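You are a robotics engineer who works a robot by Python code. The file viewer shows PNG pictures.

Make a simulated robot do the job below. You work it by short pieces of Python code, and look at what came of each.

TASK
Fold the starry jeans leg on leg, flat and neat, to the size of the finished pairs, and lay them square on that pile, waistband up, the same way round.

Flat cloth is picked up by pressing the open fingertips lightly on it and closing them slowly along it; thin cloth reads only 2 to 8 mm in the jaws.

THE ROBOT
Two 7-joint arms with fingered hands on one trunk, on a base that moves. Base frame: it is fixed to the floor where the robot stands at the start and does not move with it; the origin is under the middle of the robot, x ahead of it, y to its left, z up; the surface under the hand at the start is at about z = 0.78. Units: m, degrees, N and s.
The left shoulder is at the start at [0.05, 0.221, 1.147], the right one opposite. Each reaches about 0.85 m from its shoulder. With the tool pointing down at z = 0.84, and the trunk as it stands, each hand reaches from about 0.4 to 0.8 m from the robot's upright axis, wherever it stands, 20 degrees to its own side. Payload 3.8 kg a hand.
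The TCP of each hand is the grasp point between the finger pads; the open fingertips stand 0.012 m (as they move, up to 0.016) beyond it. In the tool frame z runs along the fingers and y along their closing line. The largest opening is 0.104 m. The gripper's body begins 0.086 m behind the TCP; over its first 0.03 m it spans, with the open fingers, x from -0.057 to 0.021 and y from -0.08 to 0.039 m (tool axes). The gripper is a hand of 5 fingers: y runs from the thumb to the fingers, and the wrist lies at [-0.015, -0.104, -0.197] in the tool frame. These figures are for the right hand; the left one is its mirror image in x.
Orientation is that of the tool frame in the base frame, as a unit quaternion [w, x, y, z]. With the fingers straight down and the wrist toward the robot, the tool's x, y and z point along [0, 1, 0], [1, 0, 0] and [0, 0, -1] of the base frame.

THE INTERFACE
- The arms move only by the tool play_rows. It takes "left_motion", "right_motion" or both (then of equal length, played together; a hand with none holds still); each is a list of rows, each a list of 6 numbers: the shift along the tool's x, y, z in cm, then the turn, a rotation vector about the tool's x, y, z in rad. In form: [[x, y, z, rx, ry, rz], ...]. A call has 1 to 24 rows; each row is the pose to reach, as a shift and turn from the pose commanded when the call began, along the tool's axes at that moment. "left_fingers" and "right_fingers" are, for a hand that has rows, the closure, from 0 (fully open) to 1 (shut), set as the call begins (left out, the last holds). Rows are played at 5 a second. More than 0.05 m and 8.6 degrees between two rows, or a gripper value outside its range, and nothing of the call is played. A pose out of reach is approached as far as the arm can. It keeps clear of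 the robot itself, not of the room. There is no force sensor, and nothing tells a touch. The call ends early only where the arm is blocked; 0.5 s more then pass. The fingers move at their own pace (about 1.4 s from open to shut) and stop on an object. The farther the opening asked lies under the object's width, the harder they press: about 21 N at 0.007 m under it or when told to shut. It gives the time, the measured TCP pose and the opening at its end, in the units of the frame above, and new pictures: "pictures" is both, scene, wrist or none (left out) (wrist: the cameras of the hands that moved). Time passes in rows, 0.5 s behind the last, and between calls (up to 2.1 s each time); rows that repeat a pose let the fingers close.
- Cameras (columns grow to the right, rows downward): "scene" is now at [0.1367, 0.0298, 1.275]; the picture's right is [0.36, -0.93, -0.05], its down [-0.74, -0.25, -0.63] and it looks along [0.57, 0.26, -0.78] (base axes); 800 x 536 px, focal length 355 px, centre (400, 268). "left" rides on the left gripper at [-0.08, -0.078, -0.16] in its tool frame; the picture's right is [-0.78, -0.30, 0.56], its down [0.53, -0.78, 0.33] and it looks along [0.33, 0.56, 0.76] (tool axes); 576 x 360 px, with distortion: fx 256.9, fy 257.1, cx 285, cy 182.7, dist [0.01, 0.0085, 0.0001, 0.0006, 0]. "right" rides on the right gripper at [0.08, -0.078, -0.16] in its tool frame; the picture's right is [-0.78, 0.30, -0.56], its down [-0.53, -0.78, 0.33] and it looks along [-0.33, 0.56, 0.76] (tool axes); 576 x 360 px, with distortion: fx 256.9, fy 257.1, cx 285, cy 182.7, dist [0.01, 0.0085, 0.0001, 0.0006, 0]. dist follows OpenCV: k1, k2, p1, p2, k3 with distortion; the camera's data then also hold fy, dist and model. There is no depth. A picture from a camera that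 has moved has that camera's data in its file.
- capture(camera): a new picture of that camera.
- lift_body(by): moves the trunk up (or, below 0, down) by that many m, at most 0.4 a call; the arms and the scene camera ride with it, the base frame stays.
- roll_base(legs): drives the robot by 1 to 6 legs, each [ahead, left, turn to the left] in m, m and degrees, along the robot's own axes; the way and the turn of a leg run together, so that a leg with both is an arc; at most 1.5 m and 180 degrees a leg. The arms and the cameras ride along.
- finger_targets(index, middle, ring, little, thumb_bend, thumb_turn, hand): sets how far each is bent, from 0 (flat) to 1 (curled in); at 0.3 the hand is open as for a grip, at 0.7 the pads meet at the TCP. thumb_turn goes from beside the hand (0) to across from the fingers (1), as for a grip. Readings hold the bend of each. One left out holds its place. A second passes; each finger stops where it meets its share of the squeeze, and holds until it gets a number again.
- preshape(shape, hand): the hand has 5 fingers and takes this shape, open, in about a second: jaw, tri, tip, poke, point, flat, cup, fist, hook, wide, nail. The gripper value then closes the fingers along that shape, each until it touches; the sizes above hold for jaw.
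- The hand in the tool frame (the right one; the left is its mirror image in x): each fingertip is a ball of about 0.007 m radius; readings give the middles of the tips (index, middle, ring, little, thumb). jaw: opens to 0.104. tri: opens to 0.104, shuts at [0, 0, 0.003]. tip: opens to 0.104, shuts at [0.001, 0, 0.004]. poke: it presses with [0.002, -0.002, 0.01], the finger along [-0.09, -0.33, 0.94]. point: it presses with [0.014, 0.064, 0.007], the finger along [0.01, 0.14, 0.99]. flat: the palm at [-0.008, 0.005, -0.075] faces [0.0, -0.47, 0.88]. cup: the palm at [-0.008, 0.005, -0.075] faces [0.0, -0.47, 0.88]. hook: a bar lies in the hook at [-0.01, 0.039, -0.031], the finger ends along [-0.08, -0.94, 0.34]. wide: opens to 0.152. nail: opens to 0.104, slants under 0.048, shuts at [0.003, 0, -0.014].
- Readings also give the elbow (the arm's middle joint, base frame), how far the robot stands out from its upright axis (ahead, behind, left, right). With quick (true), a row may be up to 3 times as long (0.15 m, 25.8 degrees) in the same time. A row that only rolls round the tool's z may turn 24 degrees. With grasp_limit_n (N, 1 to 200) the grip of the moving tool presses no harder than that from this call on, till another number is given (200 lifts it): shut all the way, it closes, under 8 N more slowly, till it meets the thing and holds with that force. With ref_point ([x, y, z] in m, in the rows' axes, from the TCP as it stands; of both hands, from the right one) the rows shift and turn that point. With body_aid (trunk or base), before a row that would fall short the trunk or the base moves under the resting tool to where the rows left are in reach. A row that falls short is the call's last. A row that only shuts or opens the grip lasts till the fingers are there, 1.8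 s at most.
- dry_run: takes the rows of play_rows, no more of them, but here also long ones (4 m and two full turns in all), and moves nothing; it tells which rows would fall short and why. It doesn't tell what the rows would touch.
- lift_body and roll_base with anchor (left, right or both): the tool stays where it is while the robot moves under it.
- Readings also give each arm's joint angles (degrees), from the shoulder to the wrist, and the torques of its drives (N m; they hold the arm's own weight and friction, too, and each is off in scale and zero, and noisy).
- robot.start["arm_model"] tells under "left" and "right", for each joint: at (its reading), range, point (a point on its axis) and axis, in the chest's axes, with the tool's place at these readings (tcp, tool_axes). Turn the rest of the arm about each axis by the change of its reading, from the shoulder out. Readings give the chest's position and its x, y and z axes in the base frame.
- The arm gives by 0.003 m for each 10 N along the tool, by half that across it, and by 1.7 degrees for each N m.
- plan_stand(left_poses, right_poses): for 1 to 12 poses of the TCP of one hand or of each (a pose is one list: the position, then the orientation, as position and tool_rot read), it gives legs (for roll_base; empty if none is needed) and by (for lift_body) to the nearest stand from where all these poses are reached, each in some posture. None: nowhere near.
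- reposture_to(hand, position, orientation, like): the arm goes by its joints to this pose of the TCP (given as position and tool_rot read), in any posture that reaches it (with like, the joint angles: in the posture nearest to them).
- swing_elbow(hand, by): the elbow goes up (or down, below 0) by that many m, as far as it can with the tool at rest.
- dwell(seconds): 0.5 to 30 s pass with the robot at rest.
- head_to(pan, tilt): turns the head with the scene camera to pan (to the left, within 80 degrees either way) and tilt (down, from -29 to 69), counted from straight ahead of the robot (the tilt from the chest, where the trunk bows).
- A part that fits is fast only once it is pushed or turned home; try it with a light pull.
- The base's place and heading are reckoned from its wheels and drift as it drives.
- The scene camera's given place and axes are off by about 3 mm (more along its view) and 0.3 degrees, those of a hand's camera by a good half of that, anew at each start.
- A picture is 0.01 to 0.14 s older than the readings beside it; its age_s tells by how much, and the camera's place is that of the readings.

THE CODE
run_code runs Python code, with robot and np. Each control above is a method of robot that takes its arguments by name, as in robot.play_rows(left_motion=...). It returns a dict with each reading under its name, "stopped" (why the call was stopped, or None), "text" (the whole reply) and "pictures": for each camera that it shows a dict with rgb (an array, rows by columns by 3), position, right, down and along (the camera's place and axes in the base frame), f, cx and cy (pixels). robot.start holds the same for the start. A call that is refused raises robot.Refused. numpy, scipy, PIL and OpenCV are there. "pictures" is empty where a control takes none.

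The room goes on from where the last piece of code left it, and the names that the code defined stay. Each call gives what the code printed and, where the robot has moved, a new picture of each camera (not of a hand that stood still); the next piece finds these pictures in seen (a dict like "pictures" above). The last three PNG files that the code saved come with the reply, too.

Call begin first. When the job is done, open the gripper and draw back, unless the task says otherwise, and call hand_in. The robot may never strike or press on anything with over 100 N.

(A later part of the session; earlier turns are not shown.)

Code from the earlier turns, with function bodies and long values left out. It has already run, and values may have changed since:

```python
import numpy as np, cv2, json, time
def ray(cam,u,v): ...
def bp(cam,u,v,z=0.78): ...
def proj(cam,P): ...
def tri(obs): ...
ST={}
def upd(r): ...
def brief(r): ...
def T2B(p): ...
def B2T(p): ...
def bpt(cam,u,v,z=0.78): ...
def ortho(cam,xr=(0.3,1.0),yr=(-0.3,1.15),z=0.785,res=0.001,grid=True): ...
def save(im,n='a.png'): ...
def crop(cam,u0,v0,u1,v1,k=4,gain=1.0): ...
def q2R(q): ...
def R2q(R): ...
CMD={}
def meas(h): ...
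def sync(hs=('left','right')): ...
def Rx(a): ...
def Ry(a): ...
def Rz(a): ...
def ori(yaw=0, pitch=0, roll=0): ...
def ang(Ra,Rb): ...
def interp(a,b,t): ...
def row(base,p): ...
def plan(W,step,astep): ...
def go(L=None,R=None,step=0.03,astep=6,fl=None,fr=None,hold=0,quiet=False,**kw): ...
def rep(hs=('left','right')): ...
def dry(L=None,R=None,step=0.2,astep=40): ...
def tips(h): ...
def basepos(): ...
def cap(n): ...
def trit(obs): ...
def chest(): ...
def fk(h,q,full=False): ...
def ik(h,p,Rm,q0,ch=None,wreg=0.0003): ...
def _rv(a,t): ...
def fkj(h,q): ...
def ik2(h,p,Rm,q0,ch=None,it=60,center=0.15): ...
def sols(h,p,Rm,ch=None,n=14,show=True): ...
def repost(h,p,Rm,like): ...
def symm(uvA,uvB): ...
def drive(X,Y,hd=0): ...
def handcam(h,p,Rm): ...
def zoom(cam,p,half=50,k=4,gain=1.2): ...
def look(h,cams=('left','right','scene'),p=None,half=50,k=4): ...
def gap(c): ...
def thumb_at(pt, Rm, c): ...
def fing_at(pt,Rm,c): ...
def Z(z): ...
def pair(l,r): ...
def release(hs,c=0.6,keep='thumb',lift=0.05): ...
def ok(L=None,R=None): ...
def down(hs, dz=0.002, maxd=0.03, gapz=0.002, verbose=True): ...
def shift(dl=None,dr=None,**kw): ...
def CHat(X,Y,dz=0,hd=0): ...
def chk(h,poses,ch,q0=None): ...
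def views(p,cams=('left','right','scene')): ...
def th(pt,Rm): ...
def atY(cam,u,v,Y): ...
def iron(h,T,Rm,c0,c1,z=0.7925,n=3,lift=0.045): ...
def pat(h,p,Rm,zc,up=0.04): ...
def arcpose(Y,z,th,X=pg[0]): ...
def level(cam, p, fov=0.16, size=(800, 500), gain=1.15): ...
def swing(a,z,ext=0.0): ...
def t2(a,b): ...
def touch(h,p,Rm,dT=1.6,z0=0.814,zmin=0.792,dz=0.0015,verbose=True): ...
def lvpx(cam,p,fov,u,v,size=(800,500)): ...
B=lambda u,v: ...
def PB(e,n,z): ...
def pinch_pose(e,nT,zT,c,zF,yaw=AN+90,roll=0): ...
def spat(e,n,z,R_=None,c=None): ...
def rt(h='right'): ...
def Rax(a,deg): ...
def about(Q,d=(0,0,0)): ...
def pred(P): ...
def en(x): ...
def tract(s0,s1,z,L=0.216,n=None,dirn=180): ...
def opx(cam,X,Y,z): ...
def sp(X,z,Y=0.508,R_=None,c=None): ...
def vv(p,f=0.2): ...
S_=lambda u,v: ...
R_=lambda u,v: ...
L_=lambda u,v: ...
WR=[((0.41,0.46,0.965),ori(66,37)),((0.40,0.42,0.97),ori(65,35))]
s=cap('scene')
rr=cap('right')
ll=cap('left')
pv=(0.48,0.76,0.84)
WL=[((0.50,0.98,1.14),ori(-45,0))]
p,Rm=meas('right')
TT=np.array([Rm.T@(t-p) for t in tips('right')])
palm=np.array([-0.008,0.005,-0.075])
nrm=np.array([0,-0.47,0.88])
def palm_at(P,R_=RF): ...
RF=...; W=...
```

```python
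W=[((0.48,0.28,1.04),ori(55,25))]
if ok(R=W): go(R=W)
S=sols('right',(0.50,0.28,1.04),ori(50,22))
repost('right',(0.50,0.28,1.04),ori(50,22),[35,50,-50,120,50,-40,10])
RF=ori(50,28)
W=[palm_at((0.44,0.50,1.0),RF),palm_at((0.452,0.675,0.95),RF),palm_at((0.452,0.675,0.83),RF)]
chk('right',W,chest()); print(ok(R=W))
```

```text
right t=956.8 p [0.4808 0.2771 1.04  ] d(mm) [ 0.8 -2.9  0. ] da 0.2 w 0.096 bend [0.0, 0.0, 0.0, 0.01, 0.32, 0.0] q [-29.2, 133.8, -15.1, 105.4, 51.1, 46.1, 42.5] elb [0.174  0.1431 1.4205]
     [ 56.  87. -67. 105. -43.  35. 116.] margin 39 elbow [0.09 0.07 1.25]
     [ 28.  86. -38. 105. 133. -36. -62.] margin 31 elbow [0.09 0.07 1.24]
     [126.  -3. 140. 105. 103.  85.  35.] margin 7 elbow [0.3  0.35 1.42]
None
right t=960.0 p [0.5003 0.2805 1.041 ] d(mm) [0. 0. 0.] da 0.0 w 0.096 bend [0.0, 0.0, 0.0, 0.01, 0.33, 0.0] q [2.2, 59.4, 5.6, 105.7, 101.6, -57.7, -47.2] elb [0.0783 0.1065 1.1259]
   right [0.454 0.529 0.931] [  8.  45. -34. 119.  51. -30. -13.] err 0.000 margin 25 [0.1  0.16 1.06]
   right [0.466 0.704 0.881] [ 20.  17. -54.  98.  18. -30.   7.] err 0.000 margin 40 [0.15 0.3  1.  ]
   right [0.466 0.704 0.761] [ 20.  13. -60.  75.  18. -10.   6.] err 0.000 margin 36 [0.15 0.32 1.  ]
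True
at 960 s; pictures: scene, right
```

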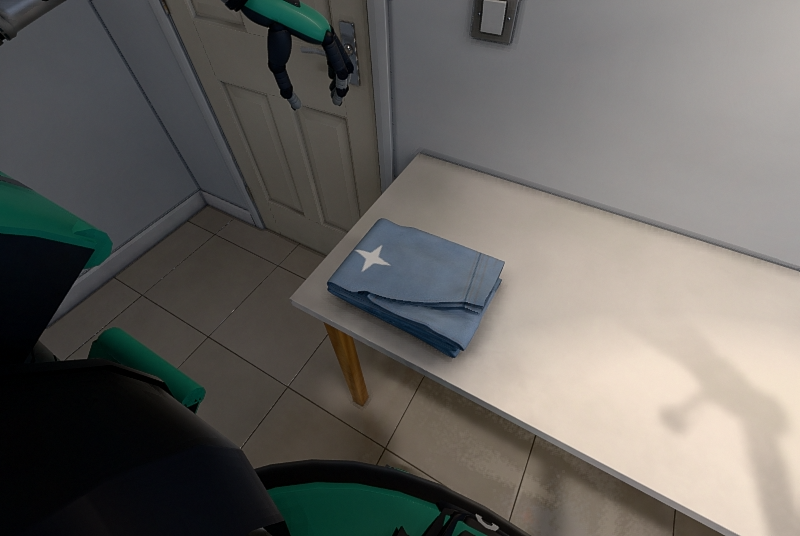

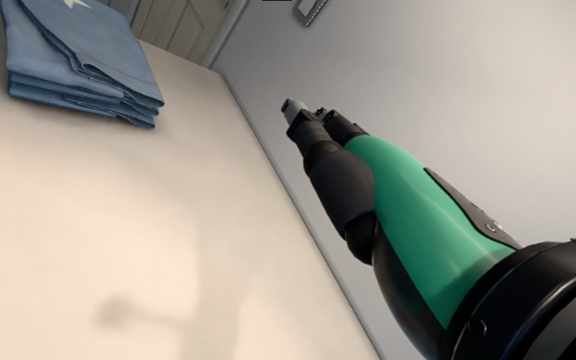

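```python
p,Rm=meas('right'); TT=np.array([Rm.T@(t-p) for t in tips('right')]); print(((TT-palm)@nrm).round(4))
RF=ori(50,31)
PP=np.array([0.450,0.668])
W=[palm_at((0.44,0.50,1.02),RF),palm_at((PP[0],PP[1],0.96),RF),palm_at((PP[0],PP[1],0.915),RF)]
if ok(R=W+[palm_at((PP[0],PP[1],0.83),RF)]):
    go(R=W[:2],quiet=True); go(R=W[2],step=0.008,hold=1)
    t0=np.array(ST['right_joint torques'])
    for z in np.arange(0.905,0.835,-0.006):
        go(R=palm_at((PP[0],PP[1],z),RF),step=0.003,quiet=True)
        e=meas('right')[0][2]-CMD['right'][0][2]; dt=np.array(ST['right_joint torques'])-t0
        print(round(z,3),round(e,4),dt[:4].round(1),ST['right_bend'])
        if e>0.005: break
save(np.hstack([level(cap('left'),(0.48,0.72,0.86),0.34,gain=1.3),level(cap('scene'),(0.47,0.72,0.84),0.34,gain=1.5)]),'v.png')
```

```text
[ 0.0015  0.002   0.001   0.0009 -0.    ]
right t=965.1 p [0.4645 0.6994 0.8469] d(mm) [-1.5 -0.1 -1.2] da 0.5 w 0.096 bend [0.0, 0.0, 0.0, 0.01, 0.7, 0.0] q [9.7, 10.9, -43.9, 93.3, 28.1, -24.4, -15.9] elb [0.112  0.3238 0.9855]
0.905 -0.0011 [ 0.3 -0.2  0.2 -0.1] [0.0, 0.0, 0.0, 0.01, 0.7, 0.0]
0.899 -0.0009 [ 0.4 -0.4  0.1  0.2] [0.0, 0.0, 0.0, 0.01, 0.7, 0.0]
0.893 -0.0 [ 0.4 -0.3 -0.1 -0.2] [0.0, 0.0, 0.0, 0.01, 0.7, 0.0]
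0.887 -0.0004 [ 0.7 -0.2  0.2  0.1] [0.0, 0.0, 0.0, 0.01, 0.7, 0.0]
0.881 -0.0023 [ 0.5 -1.  -0.  -0.1] [0.0, 0.0, 0.0, 0.01, 0.7, 0.0]
0.875 -0.0004 [ 0.5 -0.8 -0.1 -0.3] [0.0, 0.0, 0.0, 0.01, 0.7, 0.0]
0.869 -0.0011 [ 0.3 -0.   0.5 -0.3] [0.0, 0.0, 0.0, 0.01, 0.7, 0.0]
0.863 -0.001 [ 0.   0.3  0.7 -0.8] [0.0, 0.0, 0.0, 0.01, 0.32, 0.0]
0.857 0.0017 [-0.6  0.9 -0.2 -2.4] [0.0, 0.0, 0.0, 0.01, 0.7, 0.0]
0.851 0.0034 [-3.4  2.  -0.4 -4. ] [0.0, 0.0, 0.0, 0.0, 0.32, 0.0]
0.845 0.009 [-6.2  4.7 -2.  -7.2] [0.0, 0.0, 0.0, 0.0, 0.7, 0.0]
at 974 s; pictures: scene, right, v.png
```

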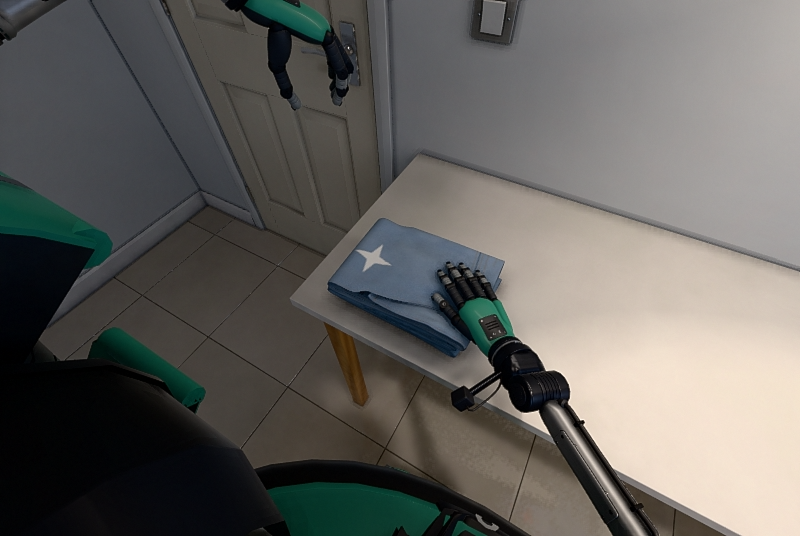

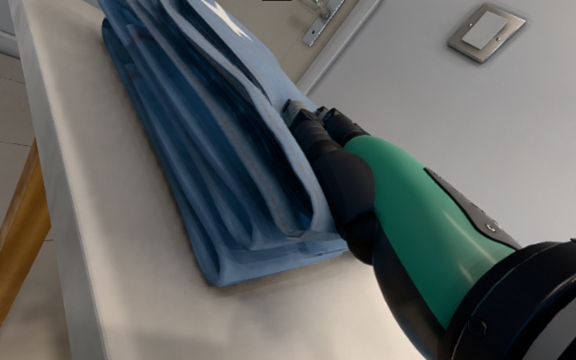

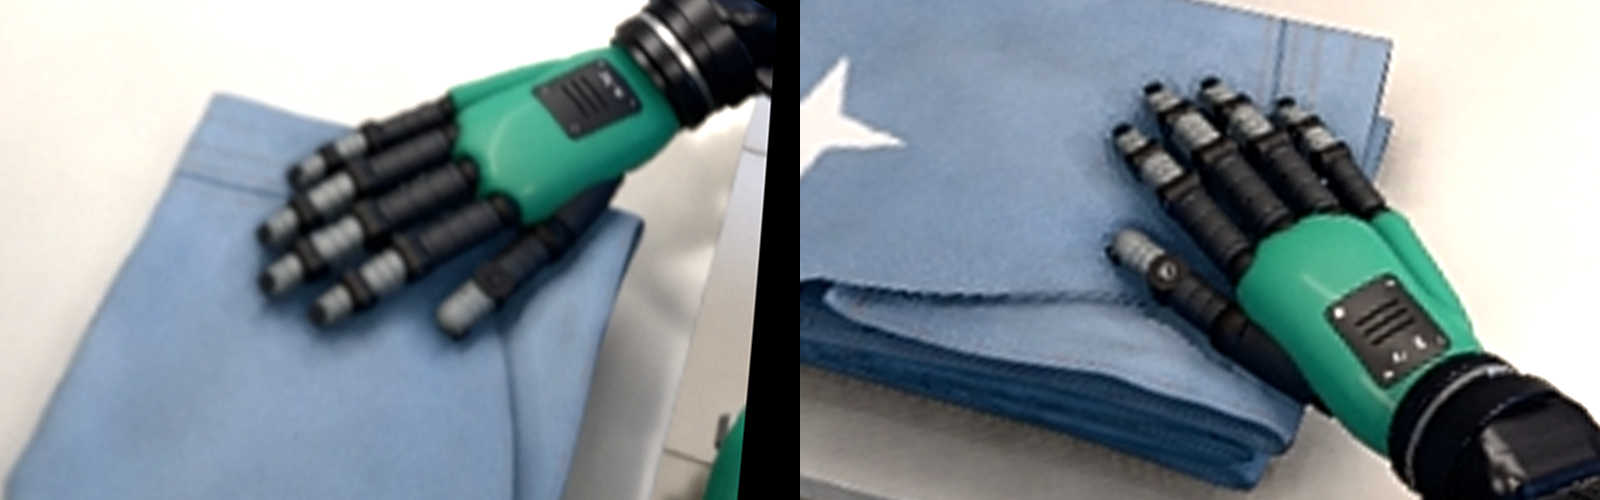

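```python
print(ok(R=palm_at((0.450,0.668,0.93),RF)))
go(R=palm_at((0.450,0.668,0.93),RF),step=0.004)
rep('right') if False else None
```

```text
True
right t=978.9 p [0.4635 0.6973 0.8617] d(mm) [-2.4 -2.2 -1.4] da 0.4 w 0.0 bend [0.0, 0.0, 0.0, 0.01, 0.7, 0.0] q [9.6, 11.1, -43.3, 96.1, 26.6, -27.0, -14.2] elb [0.1124 0.3225 0.9867]
at 979 s; pictures: scene, right
```

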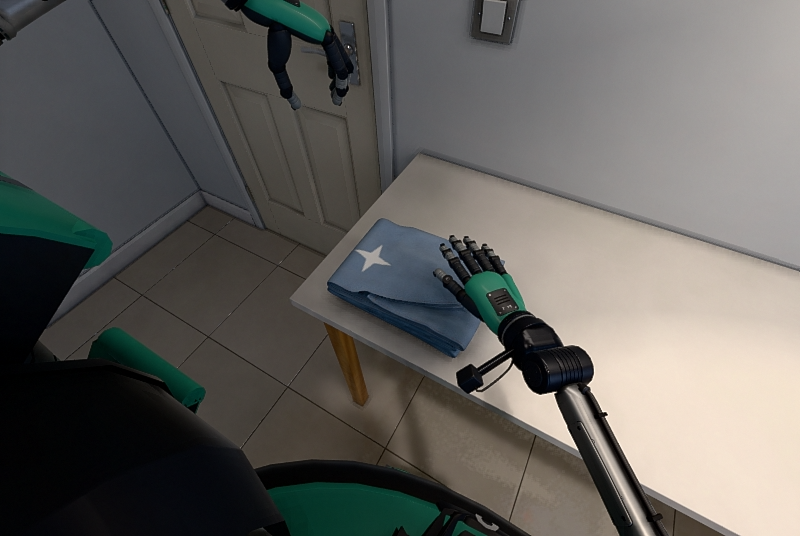

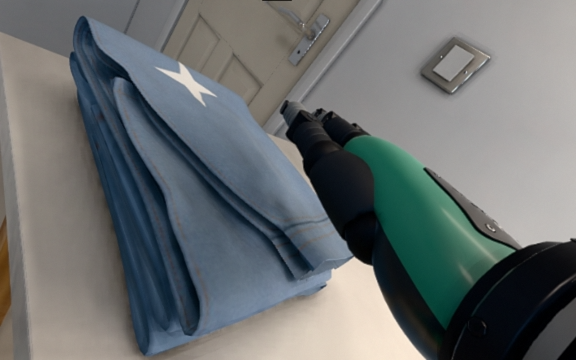

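```python
P=[palm_at((0.445,0.60,0.98),RF),palm_at((0.44,0.45,1.02),RF)]
print(ok(R=P))
go(R=P,step=0.012)
c=cap('scene')
save(ortho(c,(0.33,0.65),(0.60,1.0),0.87,0.0005),'o1.png')
```

```text
True
right t=983.5 p [0.4539 0.48   0.9538] d(mm) [-2.  -1.4  0.7] da 0.4 w 0.0 bend [0.0, 0.0, 0.0, 0.01, 0.7, 0.0] q [4.1, 55.1, -28.6, 121.2, 69.1, -23.3, -23.2] elb [0.0797 0.1244 1.0946]
at 984 s; pictures: scene, right, o1.png
```

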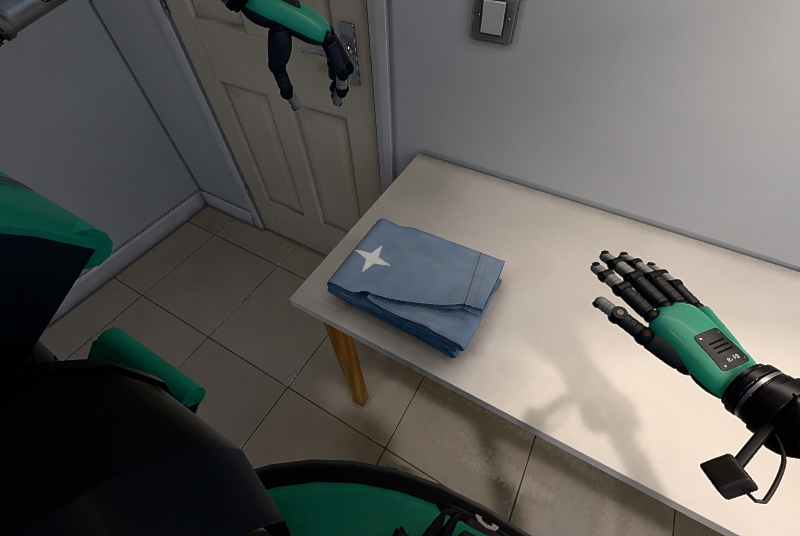

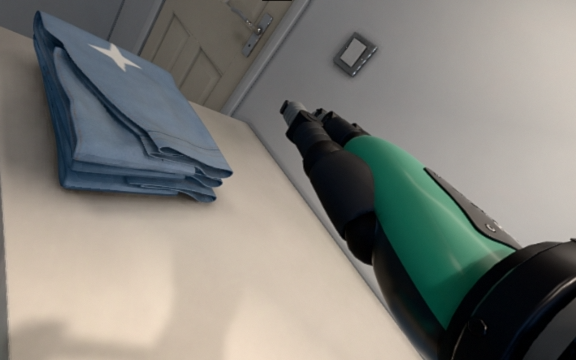

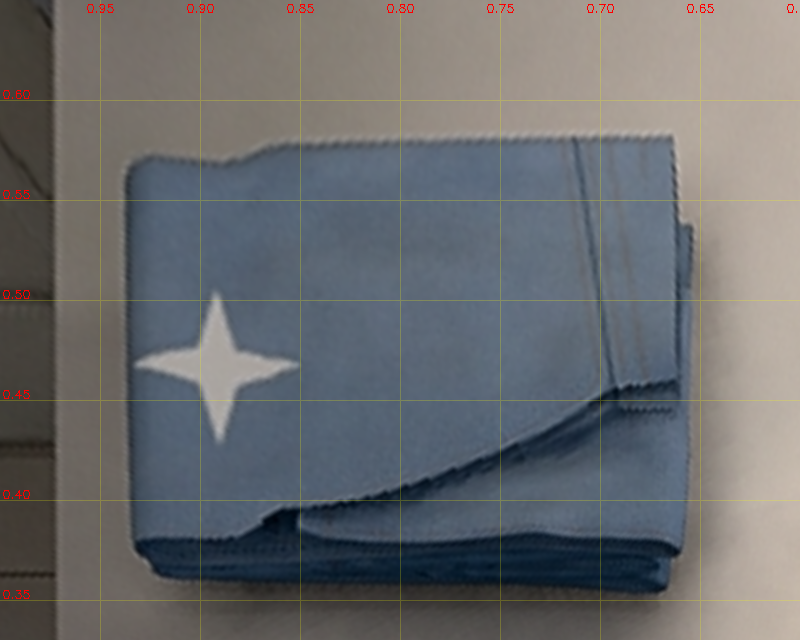

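```python
import inspect
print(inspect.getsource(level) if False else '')
c=cap('right')
save(level(c,(0.49,0.75,0.84),45),'l1.png')
c2=cap('left')
save(level(c2,(0.49,0.80,0.86),60),'l2.png')
```

```text
at 984 s; pictures: l1.png, l2.png
```

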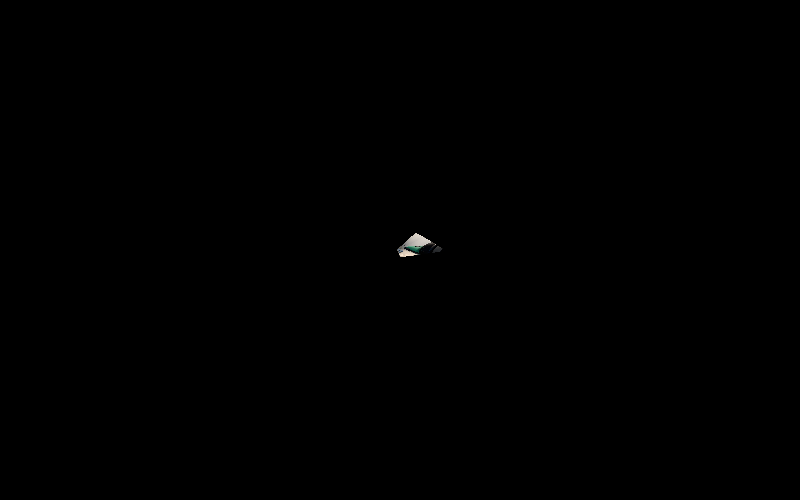

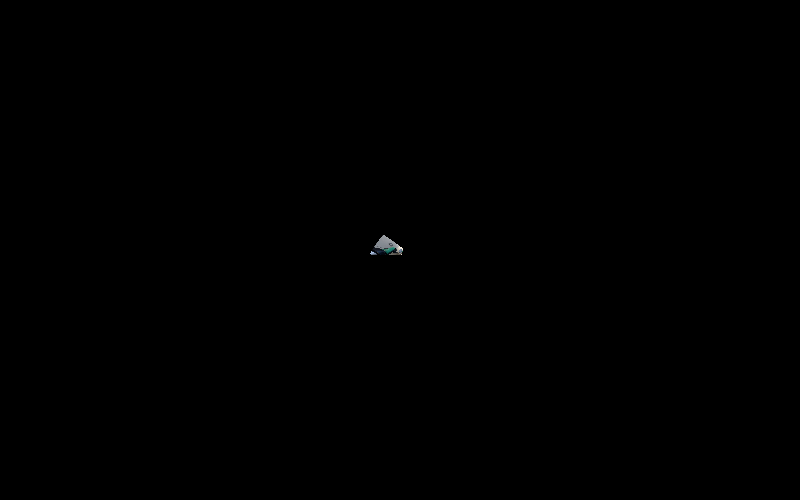

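```python
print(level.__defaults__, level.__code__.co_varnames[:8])
save(level(c,(0.49,0.75,0.84),0.9),'l1.png')
save(level(c2,(0.49,0.80,0.86),1.2),'l2.png')
```

```text
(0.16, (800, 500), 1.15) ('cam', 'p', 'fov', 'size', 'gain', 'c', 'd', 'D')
at 984 s; pictures: l1.png, l2.png
```

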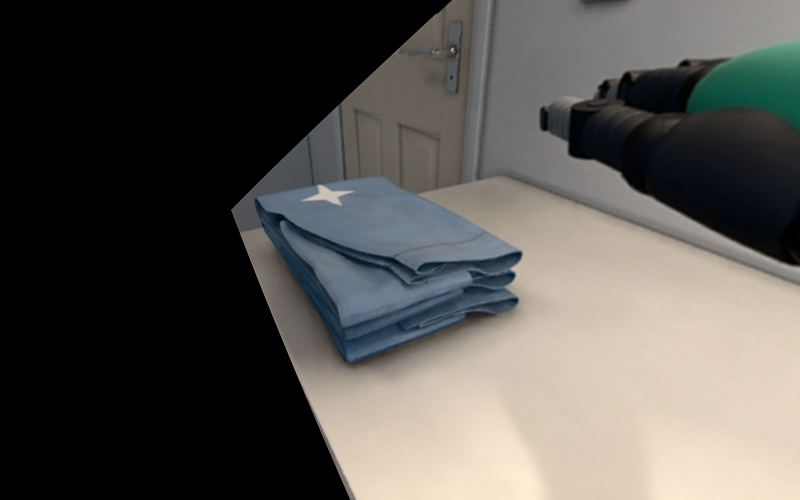

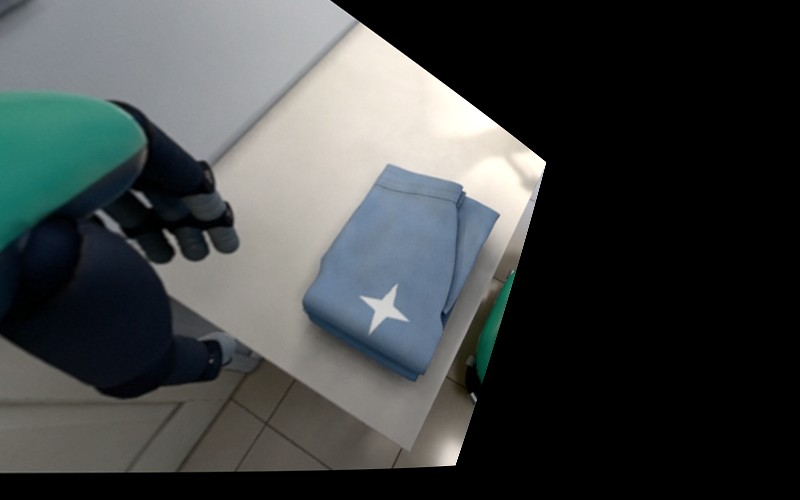

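```python
save(level(c,(0.49,0.75,0.84),0.36),'l1.png')
r=robot.preshape(shape='jaw',hand='right'); upd(r)
go(L=(np.array((0.50,0.98,1.14)),ori(-45,0)),fl=0,hold=5)
r=robot.dwell(seconds=3); upd(r)
c3=cap('scene')
save(ortho(c3,(0.33,0.65),(0.60,1.0),0.87,0.0005),'o1.png')
print(r['text'][:1500])
```

```text
left t=990.6 p [0.4993 0.9803 1.1411] d(mm) [-0.7  0.3  1.1] da 0.3 w 0.0991 bend [0.3, 0.3, 0.3, 0.32, 0.33, 0.97] q [81.9, 83.5, -68.1, 92.6, 111.2, -72.0, -37.3] elb [0.1159 1.0904 1.2717]
clock: 993.6
left_position: [0.206, 1.0807, 1.1411]
left_tool_rot: [-0.001, 0.862, 0.507, -0.001]
left_gripper_width: 0.0991
left_shape: jaw
left_bend: [0.3, 0.3, 0.3, 0.32, 0.33, 0.97]
left_fingertips: [[-0.0059, 0.0593, 0.003], [0.0113, 0.0592, 0.004], [0.0281, 0.0599, 0.0002], [0.0429, 0.0562, -0.0178], [-0.001, -0.0594, 0.0021]]
left_joint angles: [81.9, 83.5, -68.1, 92.6, 111.2, -72.0, -37.3]
left_joint torques: [7.59, 1.31, 8.92, -0.51, 0.65, 0.53, -0.03]
left_elbow: [-0.1929, 1.0794, 1.2717]
right_position: [0.3022, 0.5879, 0.9535]
right_tool_rot: [0.054, 0.201, 0.943, 0.26]
right_gripper_width: 0.0964
right_shape: jaw
right_bend: [0.31, 0.3, 0.3, 0.3, 0.34, 0.97]
right_fingertips: [[0.006, 0.0594, 0.0033], [-0.0112, 0.0599, 0.0033], [-0.0267, 0.0593, -0.0007], [-0.0432, 0.0562, -0.02], [0.0001, -0.0603, 0.0011]]
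right_joint angles: [4.2, 55.0, -28.6, 121.2, 68.9, -23.4, -23.1]
right_joint torques: [8.08, 5.7, 5.06, 7.05, 0.1, 1.02, 0.03]
right_elbow: [0.0408, 0.1442, 1.0918]
trunk travel left (down, up): [-0.342, 0.114]
robot x, y, heading: [-0.133, 0.5654, 15.7]
stands out: [0.546, 0.359, 0.564, 0.532]
chest position: [-0.1501, 0.5593, 1.2724]
chest axes: [[0.9613, 0.2732, -0.0355], [-0.2733, 0.9619, -0.0001], [0.0341, 0.0097, 0.9994]]
head pan, tilt: [29.9, 50.0]
at 994 s; pictures: scene, right, left, l1.png, o1.png
```

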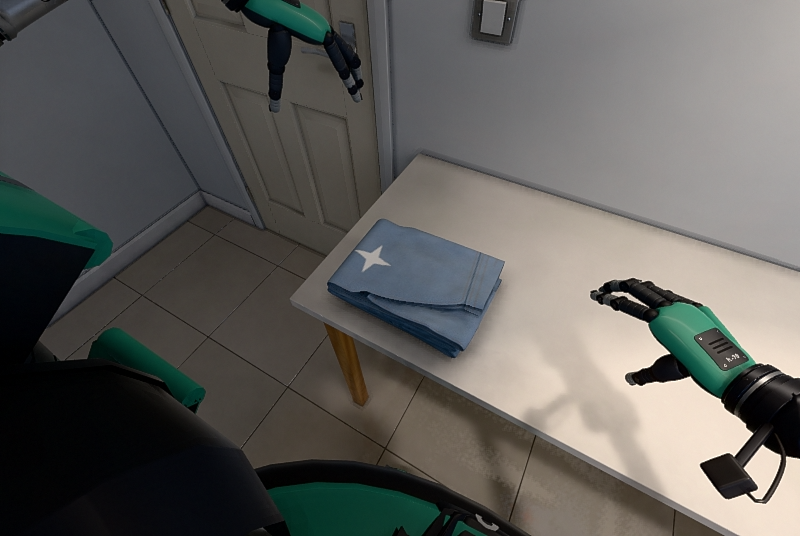

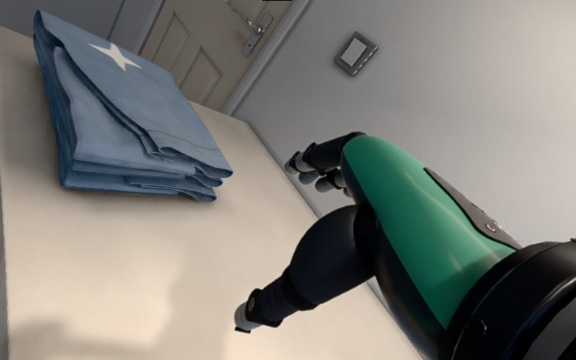

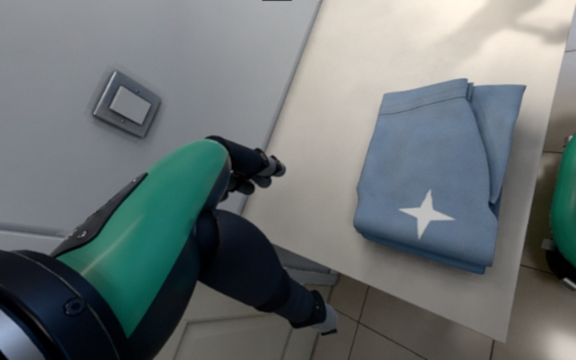

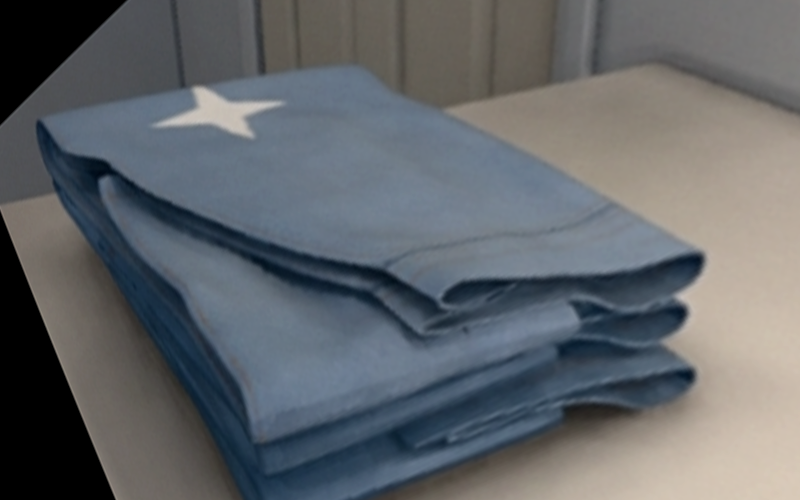

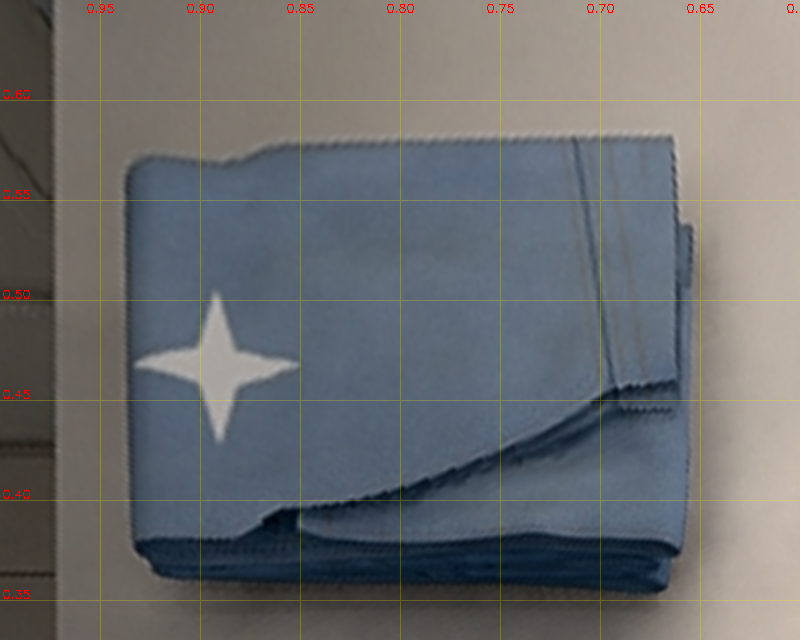

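Request:
hand_in()

```text
Handed in.
```

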